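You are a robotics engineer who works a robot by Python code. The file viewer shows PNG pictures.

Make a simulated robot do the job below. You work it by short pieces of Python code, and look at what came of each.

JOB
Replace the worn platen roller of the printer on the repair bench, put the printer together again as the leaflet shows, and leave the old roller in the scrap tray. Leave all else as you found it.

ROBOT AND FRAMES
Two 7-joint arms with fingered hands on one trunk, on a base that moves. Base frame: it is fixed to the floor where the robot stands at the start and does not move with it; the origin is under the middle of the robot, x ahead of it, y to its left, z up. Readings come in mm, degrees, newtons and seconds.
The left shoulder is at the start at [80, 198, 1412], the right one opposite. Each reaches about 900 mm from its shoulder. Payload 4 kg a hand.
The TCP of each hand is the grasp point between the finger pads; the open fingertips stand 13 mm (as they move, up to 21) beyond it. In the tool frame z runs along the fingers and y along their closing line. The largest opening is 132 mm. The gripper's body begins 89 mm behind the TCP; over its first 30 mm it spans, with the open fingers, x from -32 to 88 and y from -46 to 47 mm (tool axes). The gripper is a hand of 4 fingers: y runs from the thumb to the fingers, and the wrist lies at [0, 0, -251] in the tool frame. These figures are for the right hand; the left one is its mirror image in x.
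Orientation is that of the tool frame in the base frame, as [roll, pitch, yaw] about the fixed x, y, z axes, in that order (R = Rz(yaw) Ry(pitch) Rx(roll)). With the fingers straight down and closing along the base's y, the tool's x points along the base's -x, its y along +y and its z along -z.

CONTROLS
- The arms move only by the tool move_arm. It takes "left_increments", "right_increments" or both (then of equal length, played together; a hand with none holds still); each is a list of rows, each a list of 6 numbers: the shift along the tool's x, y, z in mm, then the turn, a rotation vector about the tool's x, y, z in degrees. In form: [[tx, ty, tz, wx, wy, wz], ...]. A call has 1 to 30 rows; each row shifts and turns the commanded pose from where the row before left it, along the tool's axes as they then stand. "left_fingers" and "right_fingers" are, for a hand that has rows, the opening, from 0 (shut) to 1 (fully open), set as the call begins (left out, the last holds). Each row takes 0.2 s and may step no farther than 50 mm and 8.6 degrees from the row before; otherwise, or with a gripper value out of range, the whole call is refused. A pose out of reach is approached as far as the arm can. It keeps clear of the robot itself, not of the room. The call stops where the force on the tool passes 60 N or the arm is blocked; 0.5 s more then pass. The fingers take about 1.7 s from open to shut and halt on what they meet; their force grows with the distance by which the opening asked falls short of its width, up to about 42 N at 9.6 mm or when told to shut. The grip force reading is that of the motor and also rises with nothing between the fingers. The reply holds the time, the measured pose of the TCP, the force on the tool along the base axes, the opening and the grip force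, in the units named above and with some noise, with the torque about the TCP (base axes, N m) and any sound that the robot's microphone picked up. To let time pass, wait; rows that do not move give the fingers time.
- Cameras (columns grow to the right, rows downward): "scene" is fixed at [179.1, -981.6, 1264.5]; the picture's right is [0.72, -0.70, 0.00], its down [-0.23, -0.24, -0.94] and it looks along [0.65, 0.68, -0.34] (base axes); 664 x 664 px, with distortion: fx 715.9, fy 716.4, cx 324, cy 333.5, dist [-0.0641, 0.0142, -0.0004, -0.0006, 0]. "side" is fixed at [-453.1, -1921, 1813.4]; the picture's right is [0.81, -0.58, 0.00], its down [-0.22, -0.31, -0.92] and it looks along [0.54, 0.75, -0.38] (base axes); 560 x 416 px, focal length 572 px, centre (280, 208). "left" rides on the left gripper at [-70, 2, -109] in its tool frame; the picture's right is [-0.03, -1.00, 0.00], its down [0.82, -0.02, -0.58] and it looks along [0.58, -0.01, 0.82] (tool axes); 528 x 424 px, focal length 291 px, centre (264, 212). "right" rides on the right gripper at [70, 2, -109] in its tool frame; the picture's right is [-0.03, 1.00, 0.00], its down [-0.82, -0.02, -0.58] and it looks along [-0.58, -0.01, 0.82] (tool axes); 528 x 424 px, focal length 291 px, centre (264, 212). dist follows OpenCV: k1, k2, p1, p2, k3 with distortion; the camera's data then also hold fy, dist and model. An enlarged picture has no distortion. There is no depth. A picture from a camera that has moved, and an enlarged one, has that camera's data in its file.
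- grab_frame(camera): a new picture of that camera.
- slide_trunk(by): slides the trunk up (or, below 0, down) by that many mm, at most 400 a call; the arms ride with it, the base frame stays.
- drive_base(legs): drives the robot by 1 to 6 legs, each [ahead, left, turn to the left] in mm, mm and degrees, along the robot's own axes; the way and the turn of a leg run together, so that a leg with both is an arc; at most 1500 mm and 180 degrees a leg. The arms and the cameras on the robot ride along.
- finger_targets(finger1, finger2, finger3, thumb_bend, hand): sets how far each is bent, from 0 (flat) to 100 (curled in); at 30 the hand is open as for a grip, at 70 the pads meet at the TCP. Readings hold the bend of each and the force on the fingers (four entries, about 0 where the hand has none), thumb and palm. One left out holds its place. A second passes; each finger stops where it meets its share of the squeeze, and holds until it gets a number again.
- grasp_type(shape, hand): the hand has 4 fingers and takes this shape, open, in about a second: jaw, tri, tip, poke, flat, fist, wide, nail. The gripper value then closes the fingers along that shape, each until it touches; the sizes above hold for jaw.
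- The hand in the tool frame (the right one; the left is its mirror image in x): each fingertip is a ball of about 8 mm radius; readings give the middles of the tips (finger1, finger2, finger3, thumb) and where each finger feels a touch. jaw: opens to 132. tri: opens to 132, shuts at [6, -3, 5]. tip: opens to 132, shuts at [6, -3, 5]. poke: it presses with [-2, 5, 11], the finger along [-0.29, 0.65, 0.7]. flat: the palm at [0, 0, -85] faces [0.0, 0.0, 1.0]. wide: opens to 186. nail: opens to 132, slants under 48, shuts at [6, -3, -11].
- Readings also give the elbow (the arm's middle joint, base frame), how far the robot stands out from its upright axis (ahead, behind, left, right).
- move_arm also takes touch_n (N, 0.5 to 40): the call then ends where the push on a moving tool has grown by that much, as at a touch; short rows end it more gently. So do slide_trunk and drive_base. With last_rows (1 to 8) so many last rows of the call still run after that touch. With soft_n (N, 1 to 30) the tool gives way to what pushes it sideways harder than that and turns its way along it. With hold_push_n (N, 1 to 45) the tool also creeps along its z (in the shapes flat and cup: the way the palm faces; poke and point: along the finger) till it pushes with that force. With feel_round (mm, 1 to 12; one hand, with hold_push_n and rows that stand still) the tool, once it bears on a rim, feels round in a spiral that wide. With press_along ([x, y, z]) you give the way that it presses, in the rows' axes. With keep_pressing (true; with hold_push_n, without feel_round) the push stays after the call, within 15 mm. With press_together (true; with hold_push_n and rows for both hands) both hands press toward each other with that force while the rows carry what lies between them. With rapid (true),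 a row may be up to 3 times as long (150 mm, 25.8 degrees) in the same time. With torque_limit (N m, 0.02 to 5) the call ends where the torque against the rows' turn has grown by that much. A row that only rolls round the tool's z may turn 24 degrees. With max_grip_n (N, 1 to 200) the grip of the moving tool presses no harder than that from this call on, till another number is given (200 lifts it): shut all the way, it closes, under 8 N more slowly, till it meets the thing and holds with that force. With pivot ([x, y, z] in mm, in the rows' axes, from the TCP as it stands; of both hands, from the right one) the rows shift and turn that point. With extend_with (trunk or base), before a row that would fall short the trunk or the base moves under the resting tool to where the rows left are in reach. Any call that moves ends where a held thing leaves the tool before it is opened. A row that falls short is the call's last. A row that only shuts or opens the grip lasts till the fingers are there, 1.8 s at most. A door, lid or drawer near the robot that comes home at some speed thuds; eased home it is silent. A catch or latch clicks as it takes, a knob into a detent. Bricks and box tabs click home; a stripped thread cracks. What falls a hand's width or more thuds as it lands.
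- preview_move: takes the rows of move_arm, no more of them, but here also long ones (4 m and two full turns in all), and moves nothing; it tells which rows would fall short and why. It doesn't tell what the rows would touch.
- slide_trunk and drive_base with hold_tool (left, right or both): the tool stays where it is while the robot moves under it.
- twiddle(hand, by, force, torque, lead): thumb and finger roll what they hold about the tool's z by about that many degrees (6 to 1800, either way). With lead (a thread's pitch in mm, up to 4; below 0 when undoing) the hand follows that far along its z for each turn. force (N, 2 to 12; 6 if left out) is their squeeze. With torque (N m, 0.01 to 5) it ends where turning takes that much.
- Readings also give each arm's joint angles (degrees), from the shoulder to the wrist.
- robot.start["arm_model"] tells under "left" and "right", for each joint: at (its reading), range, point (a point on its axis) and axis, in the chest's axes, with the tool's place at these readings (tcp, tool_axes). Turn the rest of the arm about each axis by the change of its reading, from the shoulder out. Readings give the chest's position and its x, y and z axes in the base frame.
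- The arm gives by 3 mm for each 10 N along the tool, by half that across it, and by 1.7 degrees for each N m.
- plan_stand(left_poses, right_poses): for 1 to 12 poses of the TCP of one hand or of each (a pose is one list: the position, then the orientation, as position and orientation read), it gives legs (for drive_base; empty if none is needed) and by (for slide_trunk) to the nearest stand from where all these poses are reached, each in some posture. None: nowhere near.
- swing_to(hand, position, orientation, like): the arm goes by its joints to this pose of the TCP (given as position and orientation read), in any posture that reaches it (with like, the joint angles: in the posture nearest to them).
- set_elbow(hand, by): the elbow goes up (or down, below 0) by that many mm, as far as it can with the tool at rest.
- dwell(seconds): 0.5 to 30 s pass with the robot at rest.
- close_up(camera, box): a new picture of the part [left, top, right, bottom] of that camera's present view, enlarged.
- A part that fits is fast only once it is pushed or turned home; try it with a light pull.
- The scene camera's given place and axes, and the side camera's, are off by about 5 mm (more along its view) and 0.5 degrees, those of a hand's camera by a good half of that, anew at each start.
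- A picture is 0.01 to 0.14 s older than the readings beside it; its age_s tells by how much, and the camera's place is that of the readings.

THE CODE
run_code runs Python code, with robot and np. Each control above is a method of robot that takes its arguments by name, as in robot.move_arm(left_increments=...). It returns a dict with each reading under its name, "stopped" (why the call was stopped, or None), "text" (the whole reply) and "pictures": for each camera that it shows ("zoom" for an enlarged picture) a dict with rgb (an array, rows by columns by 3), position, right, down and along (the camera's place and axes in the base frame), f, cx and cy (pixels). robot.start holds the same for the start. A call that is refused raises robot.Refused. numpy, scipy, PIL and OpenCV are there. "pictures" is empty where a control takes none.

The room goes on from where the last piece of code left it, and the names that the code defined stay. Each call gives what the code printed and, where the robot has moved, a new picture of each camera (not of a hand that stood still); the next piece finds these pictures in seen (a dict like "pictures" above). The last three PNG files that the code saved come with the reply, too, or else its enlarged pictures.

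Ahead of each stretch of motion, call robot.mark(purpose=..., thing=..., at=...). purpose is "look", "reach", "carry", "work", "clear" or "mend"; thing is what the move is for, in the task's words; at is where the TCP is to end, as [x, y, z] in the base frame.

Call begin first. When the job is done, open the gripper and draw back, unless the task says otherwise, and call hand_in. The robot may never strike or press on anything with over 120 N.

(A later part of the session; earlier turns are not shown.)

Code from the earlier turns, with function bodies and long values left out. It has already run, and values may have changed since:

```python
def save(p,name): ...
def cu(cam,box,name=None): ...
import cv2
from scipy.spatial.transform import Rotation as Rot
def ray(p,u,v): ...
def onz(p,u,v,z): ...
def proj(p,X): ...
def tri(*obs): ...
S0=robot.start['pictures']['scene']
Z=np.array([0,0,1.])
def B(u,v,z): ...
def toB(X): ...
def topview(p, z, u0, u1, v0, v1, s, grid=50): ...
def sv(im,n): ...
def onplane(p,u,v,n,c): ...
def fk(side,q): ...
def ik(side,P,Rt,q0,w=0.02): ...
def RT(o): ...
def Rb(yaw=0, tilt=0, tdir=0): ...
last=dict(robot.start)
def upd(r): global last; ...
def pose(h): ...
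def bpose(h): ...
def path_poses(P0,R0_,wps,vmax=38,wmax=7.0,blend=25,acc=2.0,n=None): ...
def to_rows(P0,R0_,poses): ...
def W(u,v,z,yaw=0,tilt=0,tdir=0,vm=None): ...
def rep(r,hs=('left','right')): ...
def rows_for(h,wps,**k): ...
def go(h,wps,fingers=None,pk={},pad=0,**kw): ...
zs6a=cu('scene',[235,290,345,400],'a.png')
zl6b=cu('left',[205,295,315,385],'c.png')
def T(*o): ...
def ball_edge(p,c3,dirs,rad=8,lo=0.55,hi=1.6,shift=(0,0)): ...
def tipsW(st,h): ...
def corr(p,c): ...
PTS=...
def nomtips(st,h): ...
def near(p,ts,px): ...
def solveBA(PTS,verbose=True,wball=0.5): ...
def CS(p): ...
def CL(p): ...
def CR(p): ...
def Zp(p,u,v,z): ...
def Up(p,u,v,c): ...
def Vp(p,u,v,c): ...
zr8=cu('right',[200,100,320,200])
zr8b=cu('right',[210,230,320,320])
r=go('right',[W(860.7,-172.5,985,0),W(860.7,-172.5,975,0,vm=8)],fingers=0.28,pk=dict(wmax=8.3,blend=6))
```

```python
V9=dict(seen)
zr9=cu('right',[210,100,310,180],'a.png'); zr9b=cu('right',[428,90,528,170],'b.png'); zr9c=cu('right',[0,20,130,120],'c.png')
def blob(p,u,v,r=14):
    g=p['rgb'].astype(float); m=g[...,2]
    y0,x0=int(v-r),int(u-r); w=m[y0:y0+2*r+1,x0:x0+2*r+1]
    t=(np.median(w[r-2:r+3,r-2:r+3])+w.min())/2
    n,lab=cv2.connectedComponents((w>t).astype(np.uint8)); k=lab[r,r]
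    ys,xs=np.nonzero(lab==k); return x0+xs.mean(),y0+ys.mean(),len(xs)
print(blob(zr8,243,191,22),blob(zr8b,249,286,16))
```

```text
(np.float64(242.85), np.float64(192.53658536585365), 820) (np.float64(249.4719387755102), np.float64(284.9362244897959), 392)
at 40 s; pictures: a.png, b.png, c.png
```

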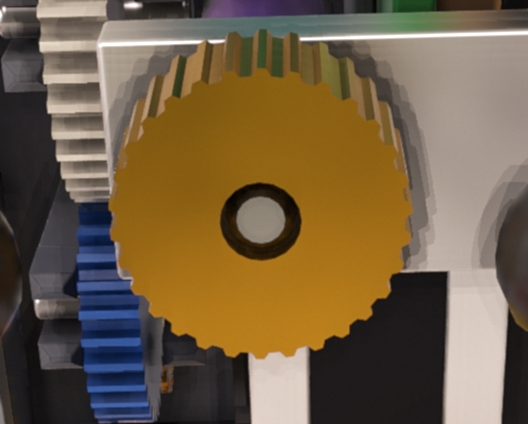

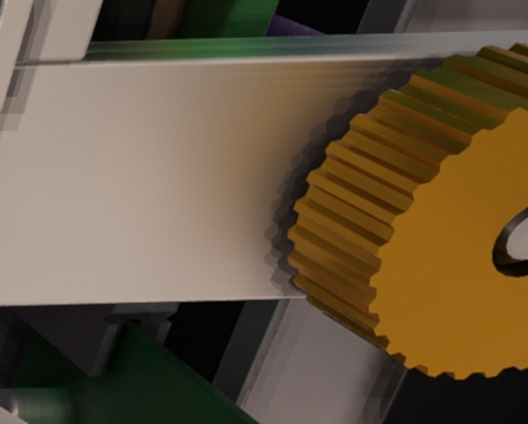

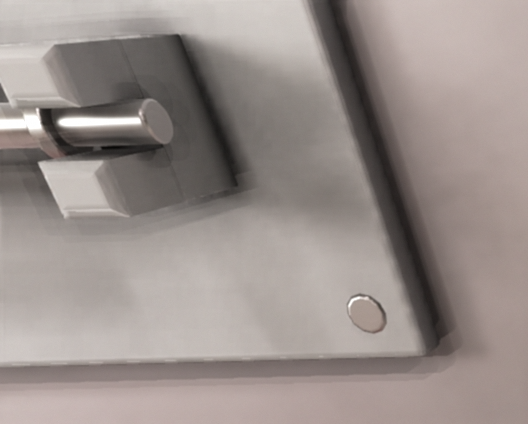

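```python
PTS['nutR']+=[('right',zr8,243,191.5),('right',zr9,260.5,219.5)]
PTS['nutL']+=[('right',zr8b,249.3,285.5)]
PTS['sFL']+=[('right',zr9c,366,314)]
PTS['arrL']+=[('right',zr8b,506,120)]
PTS['newL']=[('right',zr9c,156,122),('left',zl6b,226,281)]
CAL,PB=solveBA(PTS)
q=CR(zr9); print('hole dia',np.linalg.norm(Zp(q,220,221,960)-Zp(q,301,221,960)),'stud tip',np.linalg.norm(Zp(q,236,220,960)-Zp(q,285,220,960)),'nut',np.linalg.norm(Zp(q,110,221,960)-Zp(q,412,221,960)))
```

```text
scene [-4.41, 1.64, -2.01, -0.14, -0.06, 0.03]
side [1.3, -2.09, -3.45, 0.22, -0.01, -0.18]
left [3.67, 0.96, -2.21, 0.13, -0.24, 0.4]
right [1.88, 0.8, 3.93, -0.27, -0.04, -0.05]
rad 7.960839583601534
nutL [842.8 -56.3 960.7] [0.58, 0.31, 0.43, 0.7, 0.3]
nutR [ 842.8 -172.6  960.2] [0.2, 0.24, 0.25, 0.72, 0.38]
arrL [799.7 -70.3 938.2] [0.17, 0.51, 0.53, 0.44]
arrR [ 799.8 -158.8  938. ] [0.22, 0.14]
sNL [ 610.4 -298.3  857.3] [0.27, 0.14, 0.41, 0.14]
sFL [ 844.9 -298.5  857.5] [0.5, 0.64, 0.45, 0.26, 0.61, 0.31]
sFR [ 845.6 -642.7  856.8] [0.23, 0.02, 0.6]
sL [604.9  18.  857.8] [0.44, 0.78, 0.37, 1.27]
newL [ 812.  -310.6  874.1] [0.16, 0.61]
SB None [0.63, 0.59, 0.75, 0.61, 0.22, 0.79, 0.71, 0.59, 0.62, 1.61]
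ball None [-0.44, -0.71, -0.14, -0.19, 0.99, 0.53, 0.45, -0.11, 0.17, -0.19, 0.7, 0.96, 0.27, 0.07, -0.58, -0.66]
hole dia 6.659711838423981 stud tip 4.027131705721754 nut 24.83001208552919
at 40 s; pictures: none, as the robot has not moved
```

```python
r=go('right',[W(860.8,-172.6,961,0)],pk=dict(n=3),touch_n=4)
robot.mark(purpose='work',thing='right thumb nut',at=B(860.8,-172.6,961).tolist())
zpre=cu('right',[180,100,340,230])
r=upd(robot.twiddle(hand='right',by=-30,force=8,lead=-1.0)); rep(r,('right',)); print(r['text'])
zpost=cu('right',[180,100,340,230],'b.png'); save(zpre,'a.png')
```

```text
right [859.24, -174.15, 960.9] yaw -0.1 z [-0.003, 0.002, -1.0] F(b) [-0.7  0.5  0.2] M [-0.01, 0.03, -0.02] w 37.0 gf 0.1 ff [0.1, 0.0, 0.0, 0.0, 0.1, 0.0] q [-18.7, -2.6, 53.5, 50.7, 134.9, 127.1, 63.7]
t 40.6 stopped: None | right joints allow a turn about the tool's z of: [110.0, -250.0] / stops so far: 1 | chest [320.4, -194.1, 1432.2]
right [860.07, -172.33, 974.0] yaw -0.2 z [0.01, 0.003, -1.0] F(b) [1.2 0.8 0. ] M [0.01, 0.02, -0.01] w 3.6 gf 17.8 ff [15.2, 0.0, 0.1, 0.0, 15.3, 0.0] q [-18.8, -3.5, 54.1, 53.6, 132.9, 130.0, 62.0]
t 58.9 stopped: the grip shut on nothing | stops so far: 1 / fingers rolled: -30.0 / strokes: 1 / stopped: the grip shut on nothing | chest [320.3, -194.1, 1432.2]
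clock: 58.9
left_position: [821.8, -61.1, 1040.1]
left_orientation: [-179.8, -0.3, -102.1]
left_wrist_force: [-0.1, 0.4, -0.4]
left_mean force: [-0.08, 0.08, 0.02]
left_moment: [0.03, 0.0, -0.02]
left_width: 131.6
left_grip_force: 0.1
left_shape: jaw
left_bend: [30.0, 29.0, 30.0, 31.0]
left_finger forces: [0.0, 0.1, 0.1, 0.0, 0.0, 0.0]
left_fingertips: [[-17.9, 73.5, 5.4], [18.1, 75.3, 5.0], [18.2, -73.9, 4.6], [-19.1, -73.7, 4.8]]
left_joint angles: [5.9, -22.8, 75.0, 61.6, 118.6, 149.8, -67.1]
left_elbow: [525.1, -28.3, 1203.7]
right_position: [803.0, -353.0, 974.0]
right_orientation: [179.8, 0.6, 167.4]
right_wrist_force: [1.3, 0.5, 0.0]
right_mean force: [0.09, -0.01, 0.23]
right_moment: [0.01, 0.02, -0.01]
right_width: 3.6
right_grip_force: 17.8
right_shape: tip
right_bend: [67.0, 71.0, 71.0, 68.0]
right_finger forces: [15.2, 0.0, 0.1, 0.0, 15.3, 0.0]
right_fingertips: [[18.1, 14.5, 5.0], [-18.7, 5.4, 5.1], [-18.3, -5.9, 4.9], [18.8, -10.7, 4.5]]
right_touch: [[17.7, 13.3, 13.9], -, -, [17.7, -12.0, 14.0]]
right_joint angles: [-18.8, -3.5, 54.1, 53.6, 132.9, 130.0, 62.0]
right_elbow: [492.6, -387.7, 1184.9]
trunk travel left (down, up): [-842.0, -2.0]
robot x, y, heading: [316.6, -194.4, -12.7]
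stands out: [563.0, 275.0, 332.0, 283.0]
chest position: [320.3, -194.1, 1432.2]
chest axes: [[0.9767, -0.2146, -0.0021], [0.2146, 0.9767, -0.0004], [0.0021, -0.0001, 1.0]]
stops so far: 1
fingers rolled: -30.0
strokes: 1
stopped: the grip shut on nothing
at 59 s; pictures: scene, right, left, side, b.png, a.png
```

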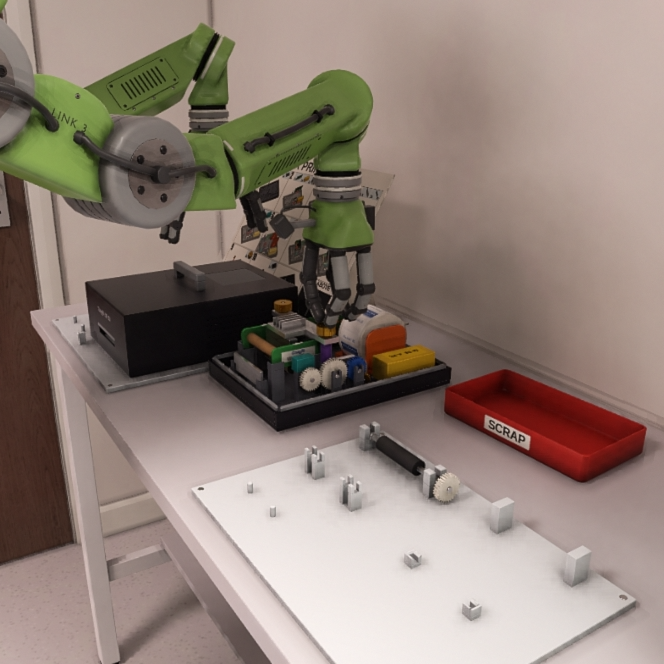

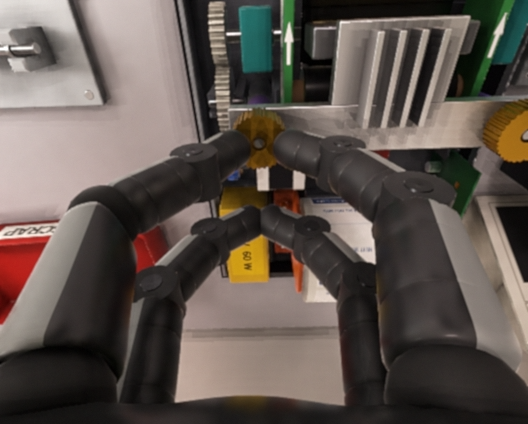

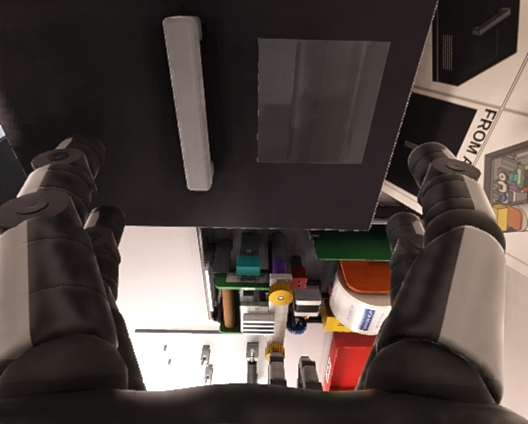

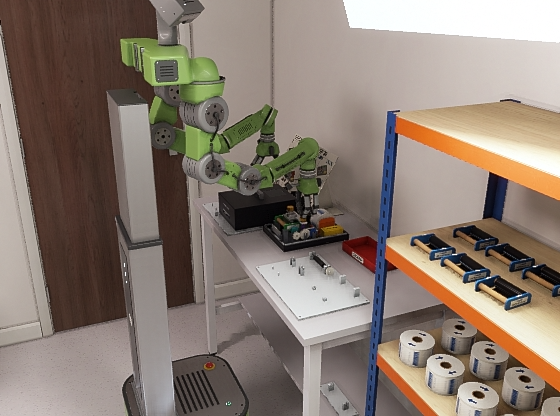

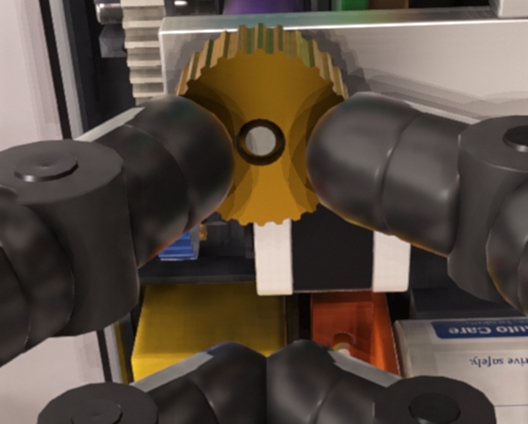

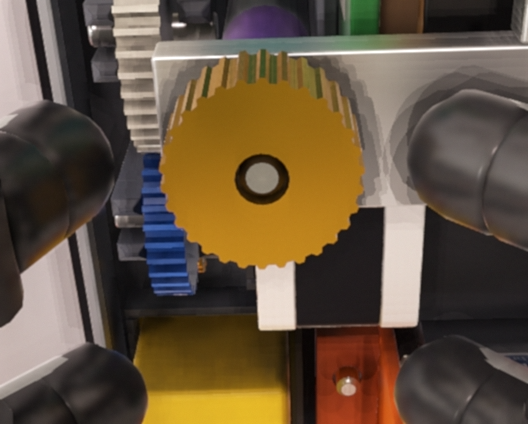

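```python
NUT={'R':np.array([842.8,-172.6]),'L':np.array([842.8,-56.4])}
def WP(c,z,yaw,vm=None,off=(18,0)):
    # TCP pose that puts the tool point off (x,y) over c
    R_=Rb(yaw); d=R_@np.array([off[0],off[1],0.])
    return W(c[0]-d[0],c[1]-d[1],z,yaw,vm=vm)
def pinch(h='right',off=(18,0,0)):
    p,R_=pose(h); return toB(p+R_@np.array(off,float))
def ease(total,step):
    n=max(int(np.ceil(abs(total)/step))+1,2); w=np.ones(n); w[0]=w[-1]=0.5
    return w/w.sum()*total
def turn_rows(dyaw,step=14): return [[0,0,0,0,0,float(-a)] for a in ease(dyaw,step)]
def nut_z(c,name=None):
    px=proj(CS(S0),B(c[0],c[1],958)); z=cu('scene',[px[0]-30,px[1]-30,px[0]+30,px[1]+30],name); return z
robot.mark(purpose='mend',thing='right thumb nut',at=WP(NUT['R'],961,-120)[0].tolist())
p,R_=pose('right')
# open, swing back about the nut's axis and sink to the knurl in one go
ps=[]
for s_ in np.cumsum(ease(1,1/15)):
    w=WP(NUT['R'],974-13*s_,-120*s_); ps.append(w)
rows=[[0]*6]+to_rows(p,R_,ps)+[[0]*6]*2
print(np.abs(np.array(rows)).max(0))
r=upd(robot.move_arm(right_increments=rows,right_fingers=0.26,max_grip_n=200)); rep(r,('right',)); print(pinch(),last['right_fingertips'])
```

```text
[0.7 2.5 0.9 0.2 0.6 8. ]
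right [832.39, -187.53, 958.6] yaw -119.9 z [0.0, -0.0, -1.0] F(b) [ 0.2 -0.2 -0.6] M [-0.01, -0.0, 0.0] w 34.8 gf 0.0 ff [0.0, 0.0, 0.0, 0.1, 0.0, 0.0] q [-18.0, -0.9, 34.9, 75.9, 124.7, 141.7, 172.6]
t 64.3 stopped: None | right joints allow a turn about the tool's z of: [0.0, -360.0] / stops so far: 1 | chest [320.3, -193.9, 1428.0]
[ 841.4 -171.9  958.6] [[18.5, 24.9, 4.2], [-18.2, 24.3, 5.2], [-18.7, -24.5, 5.9], [19.0, -25.0, 4.9]]
at 64 s; pictures: scene, right, side
```

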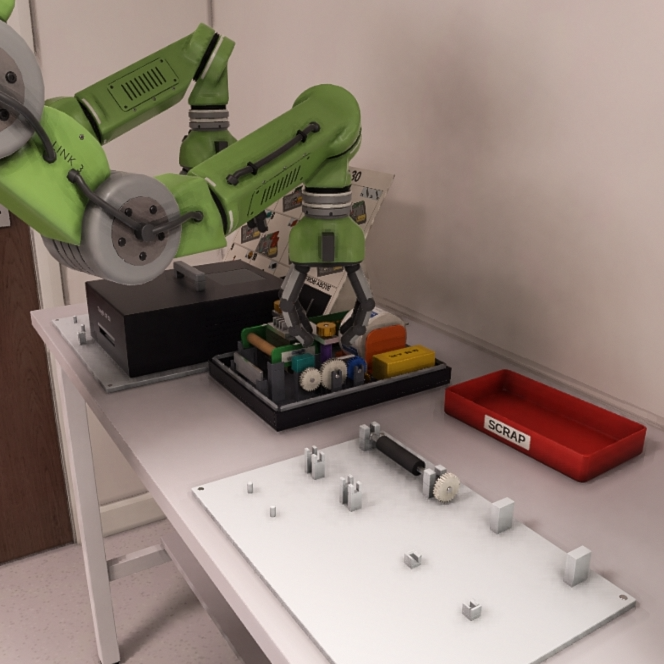

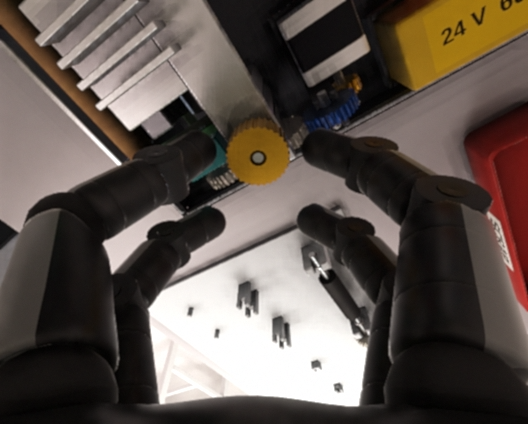

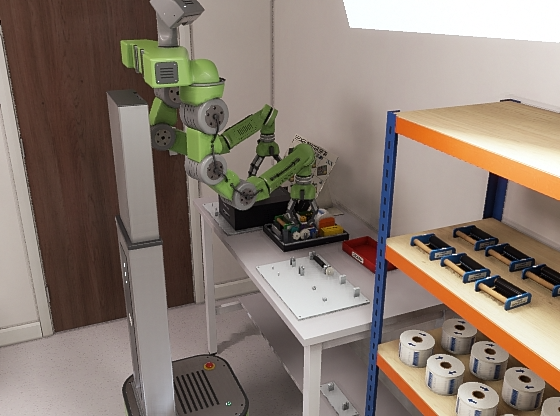

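```python
def fix_row(target_b,h='right',off=(18,0,0),R_t=None):
    p,R_=pose(h); d=B(*target_b)-(p+R_@np.array(off,float))
    # also straighten the tool to the vertical
    zc=R_[:,2]; ax=np.cross(zc,-Z); w=np.degrees(R_.T@ax)
    return [float(x) for x in np.r_[R_.T@d,w[0],w[1],0]]
zn0=nut_z(NUT['R'])
robot.mark(purpose='work',thing='right thumb nut',at=WP(NUT['R'],962,-80)[0].tolist())
rows=[fix_row((*NUT['R'],961.8)),[0]*6]
r=upd(robot.move_arm(right_increments=rows+[[0]*6],right_fingers=0.14,pivot=[18,0,0])); rep(r,('right',)); print(pinch(),last['right_fingertips'],last.get('right_touch'))
za=cu('right',[190,100,330,210],'a.png')
r=upd(robot.move_arm(right_increments=turn_rows(40,8),pivot=[18,0,0],torque_limit=0.6)); rep(r,('right',)); print(pinch(),last['right_fingertips'],last.get('right_touch'))
zb_=cu('right',[190,100,330,210],'b.png')
```

```text
right [835.82, -187.29, 959.3] yaw -119.9 z [0.002, 0.003, -1.0] F(b) [-0.7  2.5  0.3] M [0.02, 0.02, 0.0] w 21.4 gf 16.4 ff [8.7, 0.0, 0.0, 0.0, 10.7, 0.0] q [-17.9, -0.5, 34.7, 75.6, 124.9, 141.6, 172.6]
t 65.4 stopped: None | right joints allow a turn about the tool's z of: [0.0, -360.0] / stops so far: 1 | chest [320.2, -193.6, 1428.0]
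[ 844.8 -171.7  959.4] [[18.3, 17.1, 4.2], [-18.2, 6.8, 1.2], [-18.0, -7.0, -0.1], [17.9, -18.8, 4.8]] [[16.9, 10.9, 4.0], None, None, [17.1, -13.6, 4.8]]
right [845.38, -189.8, 959.2] yaw -79.7 z [0.001, 0.002, -1.0] F(b) [-3.2  2.8 -0.3] M [-0.02, 0.03, 0.03] w 18.5 gf 8.8 ff [10.2, 0.1, 0.0, 0.0, 12.7, 0.0] q [-17.1, -0.5, 39.0, 69.7, 127.3, 138.4, 134.1]
t 67.2 stopped: None | right joints allow a turn about the tool's z of: [40.0, -320.0] / stops so far: 1 | chest [320.0, -193.0, 1428.5]
[ 842.2 -172.1  959.2] [[18.3, 17.1, 4.2], [-17.9, 6.1, 1.1], [-17.4, -5.7, 0.2], [19.0, -17.6, 4.9]] [[17.7, 11.0, 3.6], None, None, [19.1, -12.5, 4.5]]
at 67 s; pictures: scene, right, side, a.png, b.png
```

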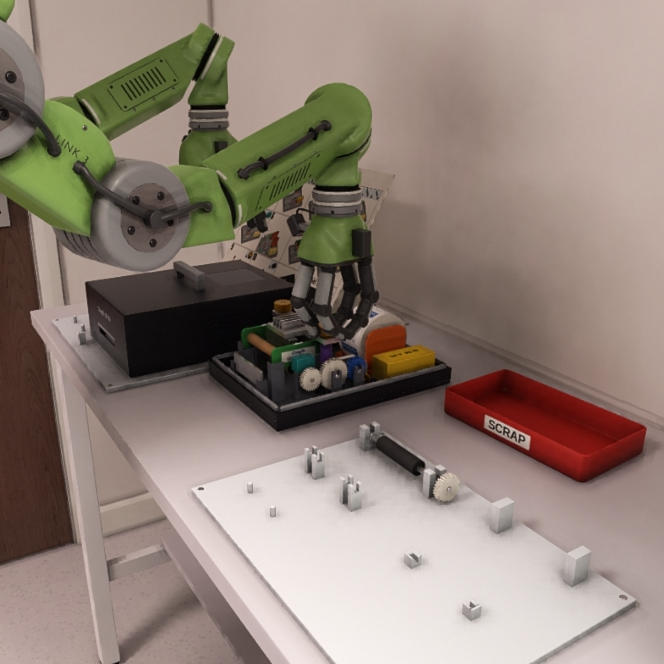

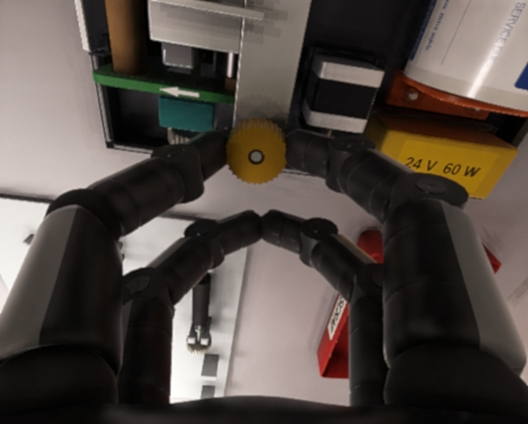

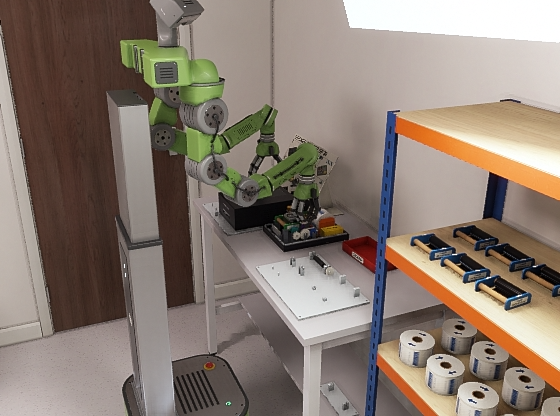

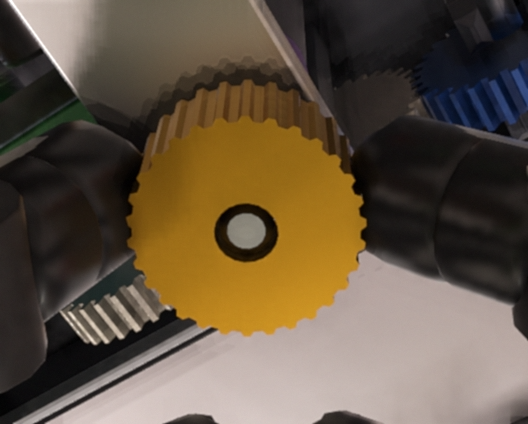

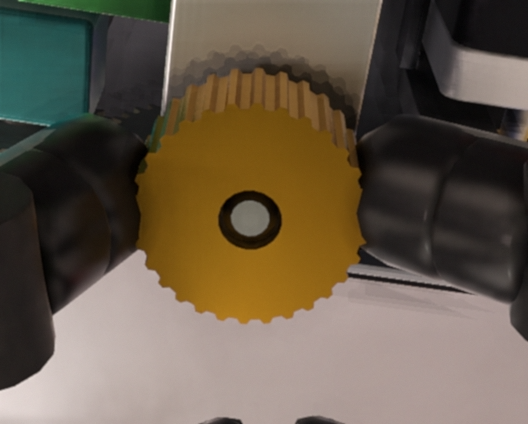

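```python
r=upd(robot.move_arm(right_increments=[[0]*6,[0,0,-1.0,0,0,0],[0,0,-1.0,0,0,0],[0]*6],right_fingers=0.25)); rep(r,('right',)); print(pinch(),last['right_fingertips'])
```

```text
right [846.52, -190.36, 964.7] yaw -79.7 z [-0.0, -0.0, -1.0] F(b) [ 0.2 -0.4  0.2] M [-0.01, 0.01, -0.01] w 33.5 gf 0.0 ff [0.0, 0.1, 0.0, 0.0, 0.0, 0.1] q [-17.0, -0.6, 39.8, 69.5, 126.5, 139.5, 133.2]
t 70.1 stopped: None | right joints allow a turn about the tool's z of: [40.0, -320.0] / stops so far: 1 | chest [319.3, -194.1, 1427.9]
[ 843.3 -172.7  964.7] [[18.5, 23.9, 4.4], [-18.2, 24.1, 5.4], [-17.9, -23.7, 4.9], [18.3, -25.4, 4.5]]
at 70 s; pictures: scene, right, side
```

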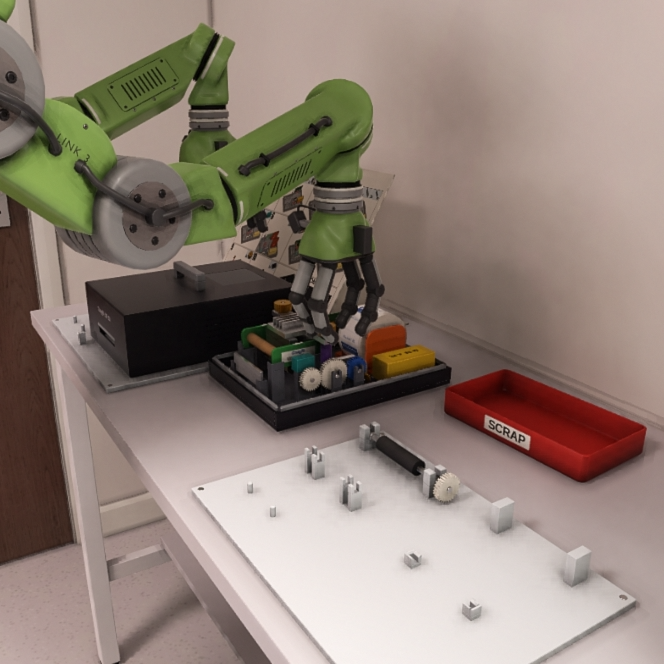

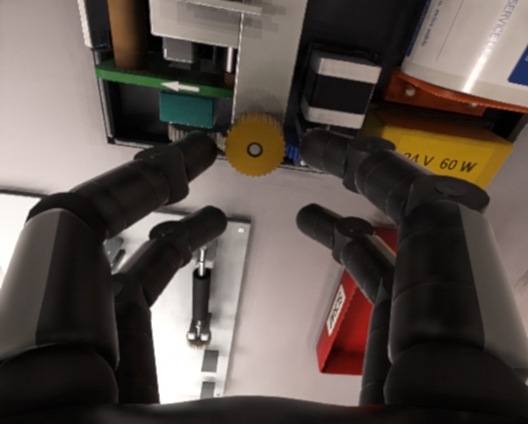

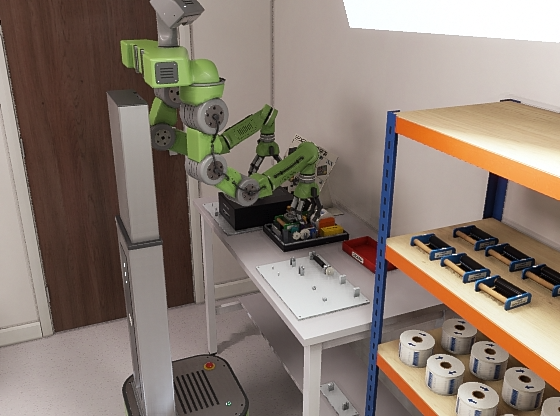

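```python
r=upd(robot.move_arm(right_increments=[[0,0,1.0,0,0,0],[0,0,1.0,0,0,0]],right_fingers=0.25)); print(pinch())
r=upd(robot.move_arm(right_increments=[[0]*6]+turn_rows(115,14),right_fingers=0.14,pivot=[18,0,0],torque_limit=0.6)); rep(r,('right',)); print(pinch(),last['right_fingertips'],last.get('right_touch'))
za=cu('right',[190,100,330,210],'a.png')
zn1=nut_z(NUT['R'],'b.png'); save(zn0,'c.png')
```

```text
[ 843.6 -173.   962.2]
Traceback (most recent call last):
  File "code45", line 3, in <module>
    r=upd(robot.move_arm(right_increments=[[0]*6]+turn_rows(115,14),right_fingers=0.14,pivot=[18,0,0],torque_limit=0.6)); rep(r,('right',)); print(pinch(),last['right_fingertips'],last.get('right_touch'))
          ~~~~~~~~~~~~~~^^^^^^^^^^^^^^^^^^^^^^^^^^^^^^^^^^^^^^^^^^^^^^^^^^^^^^^^^^^^^^^^^^^^^^^^^^^^^^^^^^^^^^^^^^^^^^^
Refused: row 3 steps farther than a row can; nothing moved
at 71 s; pictures: scene, side
```

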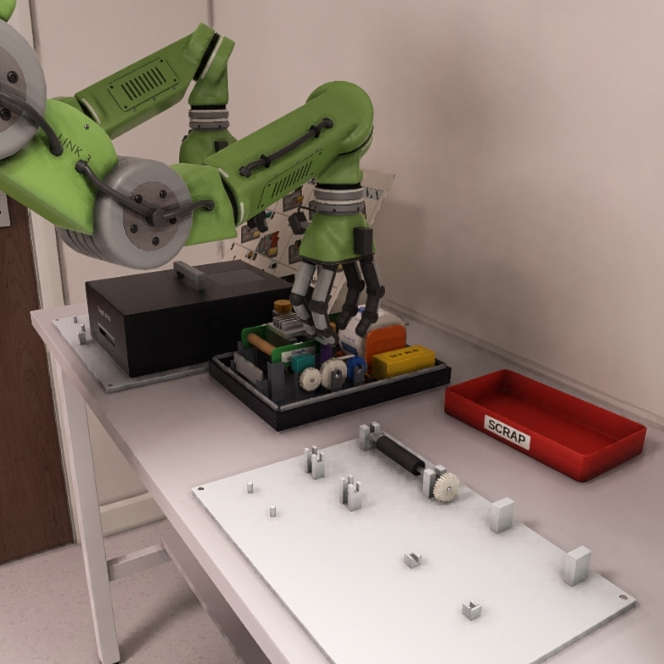

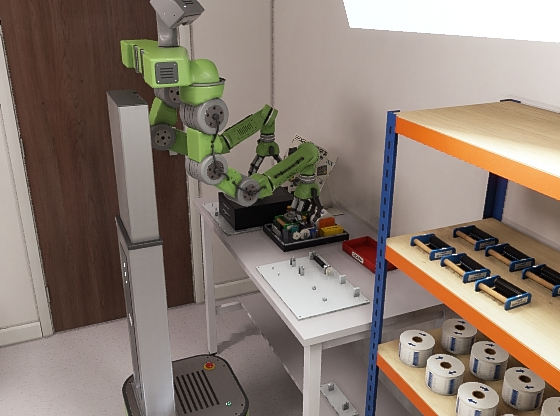

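```python
r=upd(robot.move_arm(right_increments=[[0]*6]+turn_rows(115,8.4),right_fingers=0.14,pivot=[18,0,0],torque_limit=0.6)); rep(r,('right',)); print(pinch(),last['right_fingertips'],last.get('right_touch'))
za=cu('right',[190,100,330,210],'a.png')
zn1=nut_z(NUT['R'],'b.png'); save(zn0,'c.png')
```

```text
right [859.2, -160.44, 961.4] yaw 35.0 z [0.004, 0.003, -1.0] F(b) [2.2 2.9 0.9] M [-0.01, 0.06, -0.07] w 19.9 gf 6.7 ff [3.2, 0.0, 0.1, 0.0, 1.6, 0.0] q [-20.1, -1.1, 50.3, 54.4, 133.1, 129.8, 28.3]
t 75.2 stopped: None | right joints allow a turn about the tool's z of: [150.0, -210.0] / stops so far: 1 | chest [319.7, -193.6, 1427.6]
[ 844.5 -170.8  961.3] [[18.1, 19.6, 5.4], [-18.0, 13.7, 4.3], [-17.7, -13.7, 3.9], [19.5, -17.8, 4.5]] [[20.2, 12.4, 4.6], None, None, [20.4, -10.9, 5.8]]
at 75 s; pictures: scene, right, side, a.png, b.png, c.png
```

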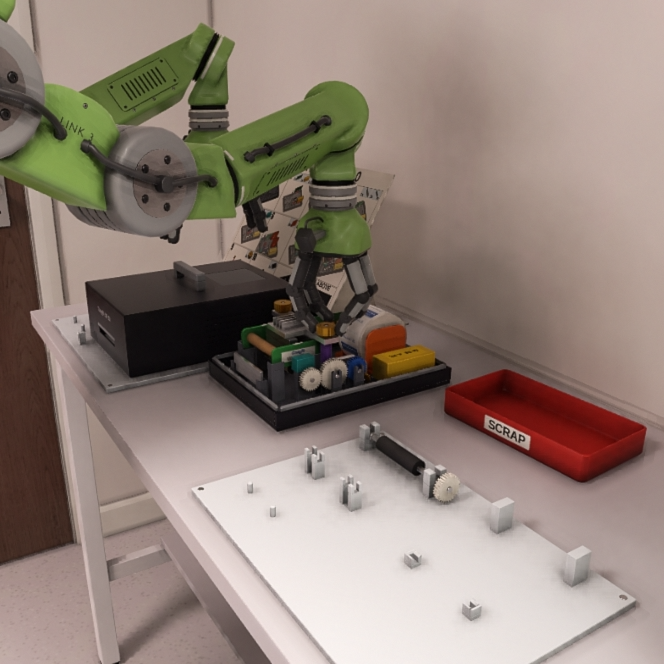

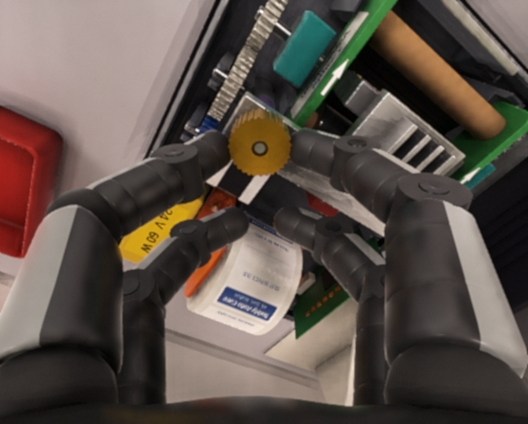

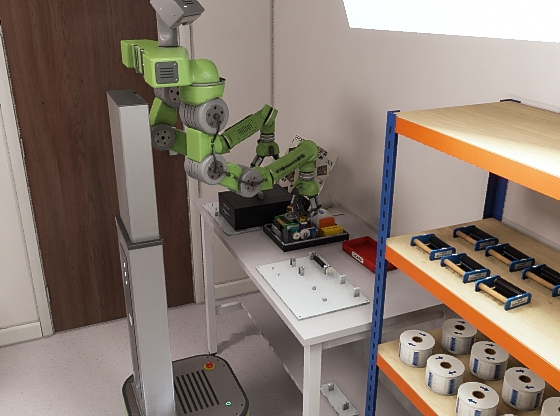

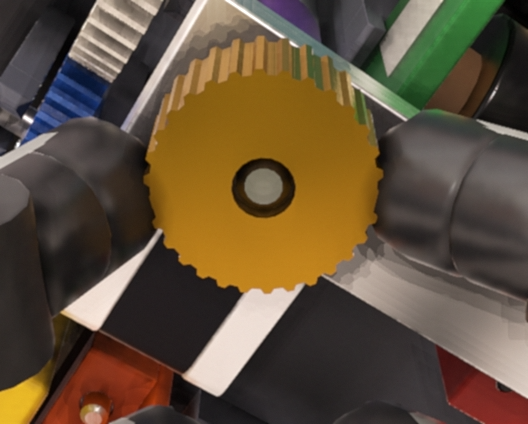

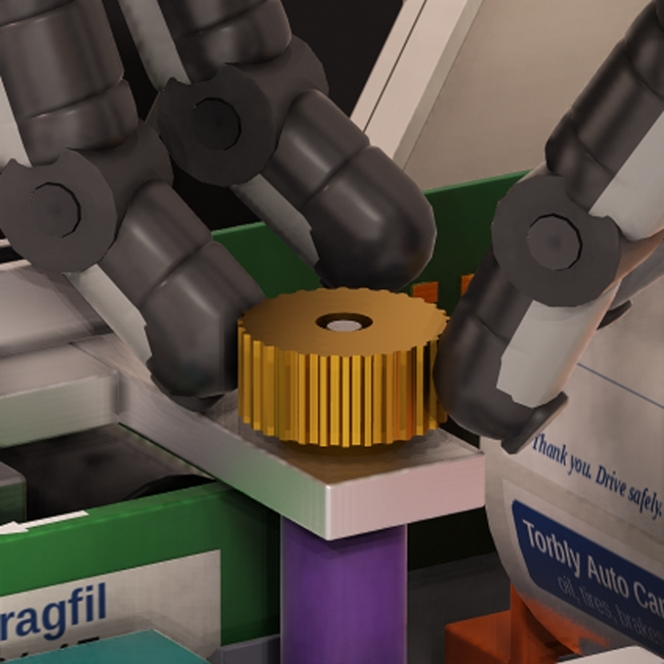

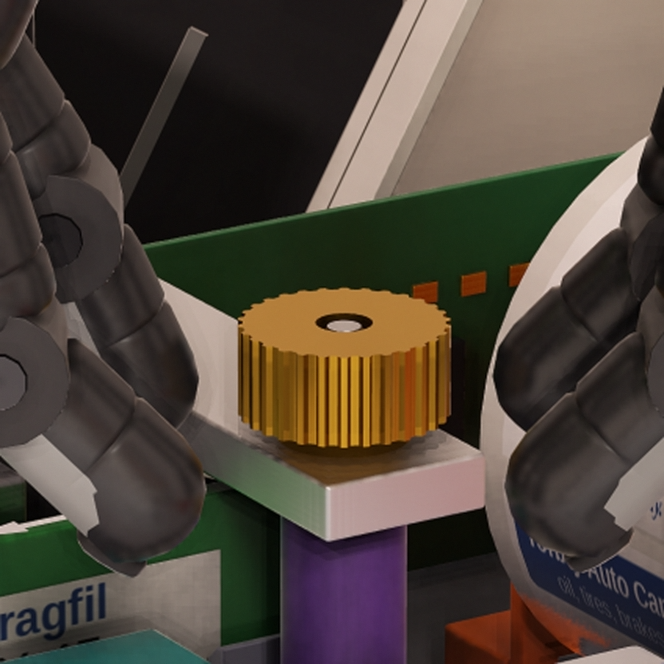

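```python
def shift(a,b,box):
    x0,y0,x1,y1=box
    A=a['rgb'].astype(np.float32).mean(2);Bm=b['rgb'].astype(np.float32).mean(2)
    m=25; t=A[y0:y1,x0:x1]; s=Bm[max(y0-m,0):y1+m,max(x0-m,0):x1+m]
    c=cv2.matchTemplate(s,t,cv2.TM_CCOEFF_NORMED); _,mx,_,(x,y)=cv2.minMaxLoc(c)
    def sub(v,i): return 0 if i==0 or i==len(v)-1 else 0.5*(v[i-1]-v[i+1])/(v[i-1]-2*v[i]+v[i+1])
    return round(x+sub(c[y],x)-(x0-max(x0-m,0)),2),round(y+sub(c[:,x],y)-(y0-max(y0-m,0)),2),round(mx,3)
print('bar corner',shift(zn0,zn1,(290,470,400,560)),'hole',shift(zn0,zn1,(305,305,385,340)),'knurl',shift(zn0,zn1,(260,360,420,430)))
def warp_to(src,dst):
    K=lambda p:np.array([[p['f'],0,p['cx']],[0,p['f'],p['cy']],[0,0,1]])
    H=K(dst)@np.linalg.inv(K(src)); q=dict(dst); q['rgb']=cv2.warpPerspective(src['rgb'],H,dst['rgb'].shape[1::-1],flags=cv2.INTER_CUBIC); return q
o=warp_to(zs6a,zn0)
print('orig->0: bar corner',shift(o,zn0,(290,470,400,560)),'hole',shift(o,zn0,(305,305,385,340)),'knurl',shift(o,zn0,(260,360,420,430)))
sv(np.vstack([cv2.resize(x['rgb'][270:470,210:480],None,fx=2,fy=2) for x in (o,zn0,zn1)]),'a.png')
```

```text
bar corner (np.float32(0.07), np.float32(-1.07), 0.993) hole (np.float32(-0.01), np.float32(-0.28), 0.925) knurl (np.float32(1.53), np.float32(5.13), 0.856)
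orig->0: bar corner (np.float32(1.3), np.float32(0.49), 0.981) hole (np.float32(0.72), np.float32(0.49), 0.967) knurl (np.float32(1.21), np.float32(7.63), 0.902)
at 75 s; pictures: a.png
```

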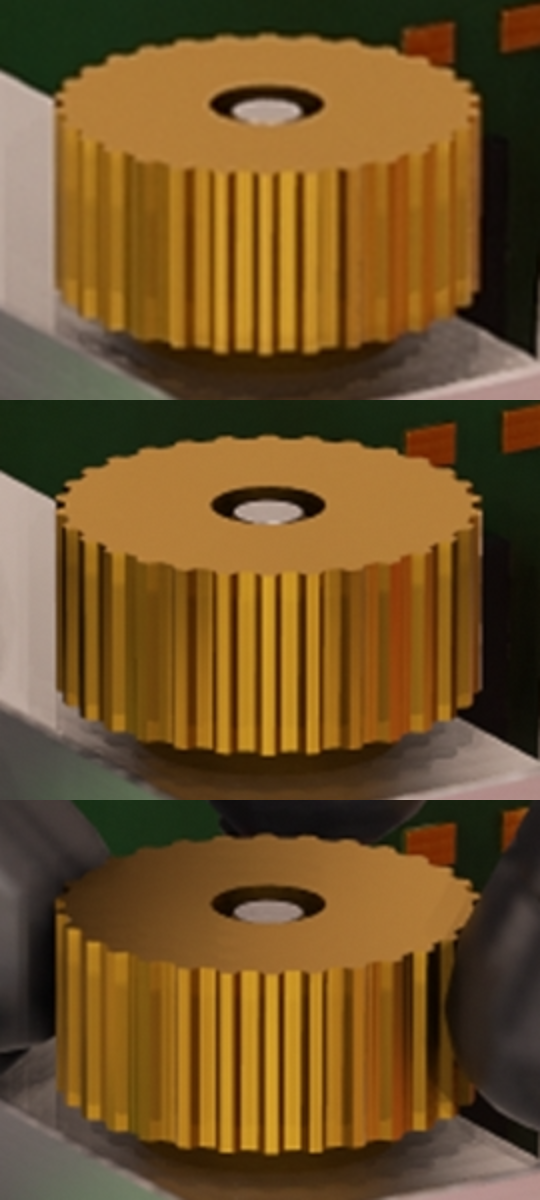

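```python
def nut_torque(c,h='right'):
    p,_=pose(h); r_=(p-B(c[0],c[1],p[2]))/1000; F=np.array(last.get(h+'_wrist_force'))
    return round(float(last[h+'_moment'][2]+r_[0]*F[1]-r_[1]*F[0]),3)
def spread(rows,d_b,h='right',pivot=None):
    # add a bench-frame shift, spread evenly, to rows that turn about the tool's z
    _,R_=pose(h); out=[]; n=len(rows)
    for row in rows:
        t=R_.T@B(*d_b)/n; out.append([float(row[0]+t[0]),float(row[1]+t[1]),float(row[2]+t[2])]+list(row[3:]))
        R_=R_@Rot.from_rotvec(np.radians(row[3:])).as_matrix()
    return out
robot.mark(purpose='mend',thing='right thumb nut',at=WP(NUT['R'],962,-95)[0].tolist())
r=upd(robot.move_arm(right_increments=[[0]*6]+spread(turn_rows(-130,8.4),(-0.9,-0.6,0)),right_fingers=0.25,pivot=[18,0,0])); rep(r,('right',)); print(pinch())
```

```text
right [841.32, -191.81, 961.9] yaw -95.3 z [0.0, 0.002, -1.0] F(b) [-0.1  0.1 -0.6] M [0.0, 0.0, 0.0] w 33.6 gf 0.1 ff [0.1, 0.0, 0.0, 0.0, 0.0, 0.0] q [-17.1, 0.8, 34.1, 74.7, 125.2, 141.2, 147.5]
t 80.1 stopped: None | right joints allow a turn about the tool's z of: [30.0, -340.0] / stops so far: 1 | chest [320.8, -194.1, 1429.7]
[ 843.  -173.9  961.9]
at 80 s; pictures: scene, right, side
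```

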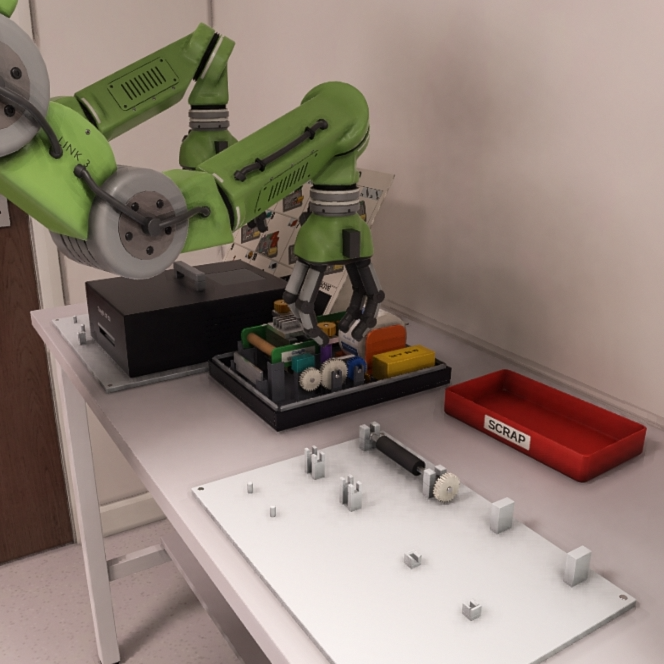

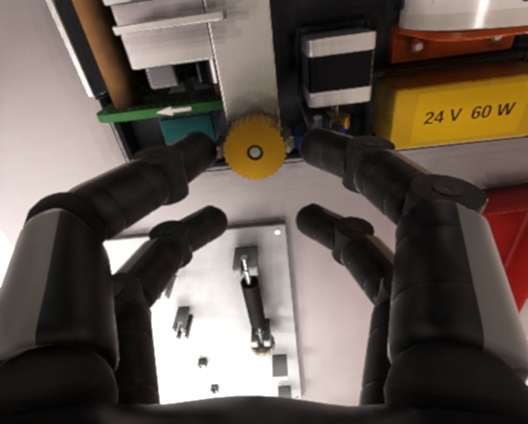

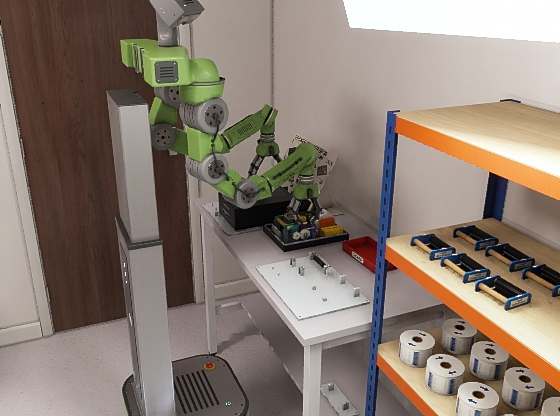

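```python
robot.mark(purpose='work',thing='right thumb nut',at=WP(NUT['R'],962,35)[0].tolist())
def st(c): print('yaw',bpose('right')[1],'pinch',pinch(),'F',toB(last['right_wrist_force']),'Tq',nut_torque(c),'ff',last['right_finger forces'],'w',last['right_width'],'tips',last['right_fingertips'][0],last['right_fingertips'][3],last.get('stopped'),[l for l in last['text'].split('\n') if 'heard' in l])
r=upd(robot.move_arm(right_increments=[[0]*6,[0]*6],right_fingers=0.0)); st(NUT['R'])
za=cu('right',[190,100,330,210],'a.png')
for i in range(3):
    r=upd(robot.move_arm(right_increments=[[0,0,0,0,0,-2]]*2,pivot=[18,0,0])); st(NUT['R'])
zb_=cu('right',[190,100,330,210],'b.png')
```

```text
yaw -95.2 pinch [ 842.8 -173.9  961.8] F [ 0.6 -0.1  0.1] Tq 0.002 ff [0.6, 0.0, 0.0, 0.0, 0.0, 0.0] w 18.4 tips [18.1, 17.8, 6.2] [17.6, -22.2, 5.4] None []
yaw -91.1 pinch [ 842.3 -176.7  960.4] F [ 0.2 -2.3 -0.6] Tq -0.004 ff [32.9, 0.1, 0.0, 0.1, 32.2, 0.0] w 13.6 tips [18.9, 16.3, 3.8] [18.9, -17.7, 3.8] None []
yaw -87.3 pinch [ 841.4 -176.8  960.3] F [ 0.8 -3.4  0.6] Tq -0.112 ff [38.3, 0.1, 0.0, 0.0, 37.0, 0.0] w 13.8 tips [18.9, 16.3, 3.8] [18.1, -15.7, 3.2] None []
yaw -83.4 pinch [ 843.4 -177.5  959.8] F [-1.1 -5.9  0.1] Tq -0.2 ff [38.7, 0.0, 0.0, 0.1, 38.0, 0.0] w 13.8 tips [18.9, 16.3, 3.8] [18.6, -16.2, 2.6] None []
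at 84 s; pictures: scene, right, side, a.png, b.png
```

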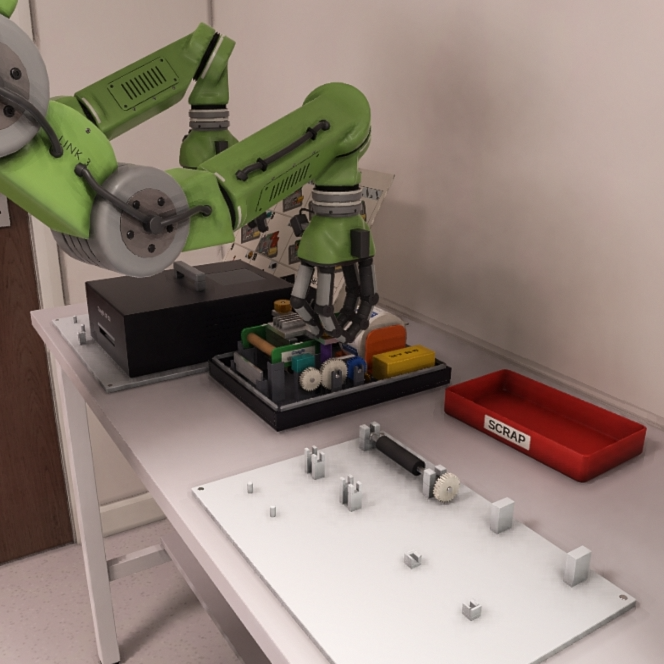

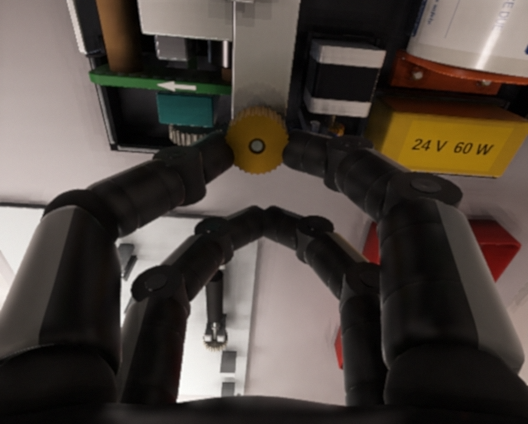

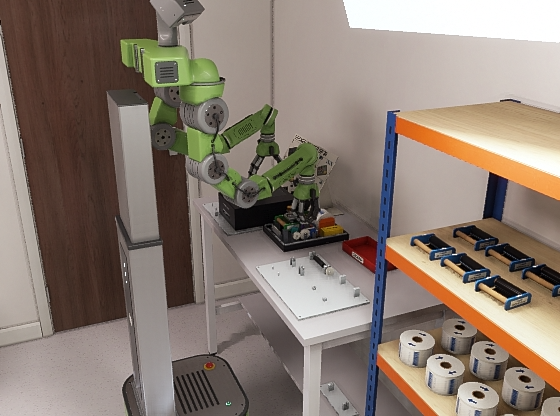

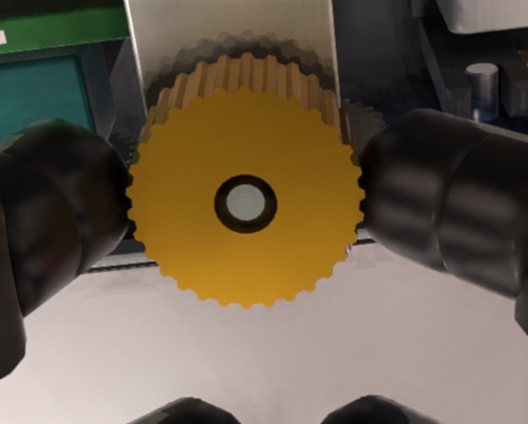

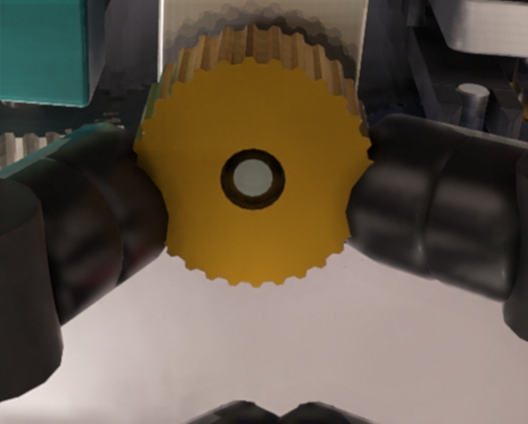

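```python
for i in range(3):
    r=upd(robot.move_arm(right_increments=spread([[0,0,0,0,0,-2]]*2,(0,0.7,0.3)),pivot=[18,0,0])); st(NUT['R'])
zb_=cu('right',[190,100,330,210],'b.png')
zn2=nut_z(NUT['R'],'a.png'); print(shift(zn0,zn2,(290,500,400,560)))
```

```text
yaw -79.7 pinch [ 843.3 -177.2  959.8] F [ 0.7 -5.5 -0.4] Tq -0.165 ff [39.3, 0.0, 0.1, 0.0, 37.4, 0.1] w 13.8 tips [18.9, 16.3, 3.8] [18.6, -16.2, 2.6] None []
yaw -75.4 pinch [ 843.5 -176.2  960.8] F [ 2.  -6.5  0.6] Tq -0.171 ff [39.3, 0.0, 0.0, 0.0, 36.5, 0.1] w 13.7 tips [18.9, 16.3, 3.8] [18.6, -16.2, 2.6] None []
yaw -71.7 pinch [ 843.5 -177.5  960.5] F [ 1.7 -7.5 -0.1] Tq -0.212 ff [39.3, 0.0, 0.0, 0.0, 37.3, 0.0] w 13.7 tips [18.9, 16.3, 3.8] [18.6, -16.2, 2.6] None []
(np.float32(0.21), np.float32(-1.25), 0.982)
at 86 s; pictures: scene, right, side, b.png, a.png
```

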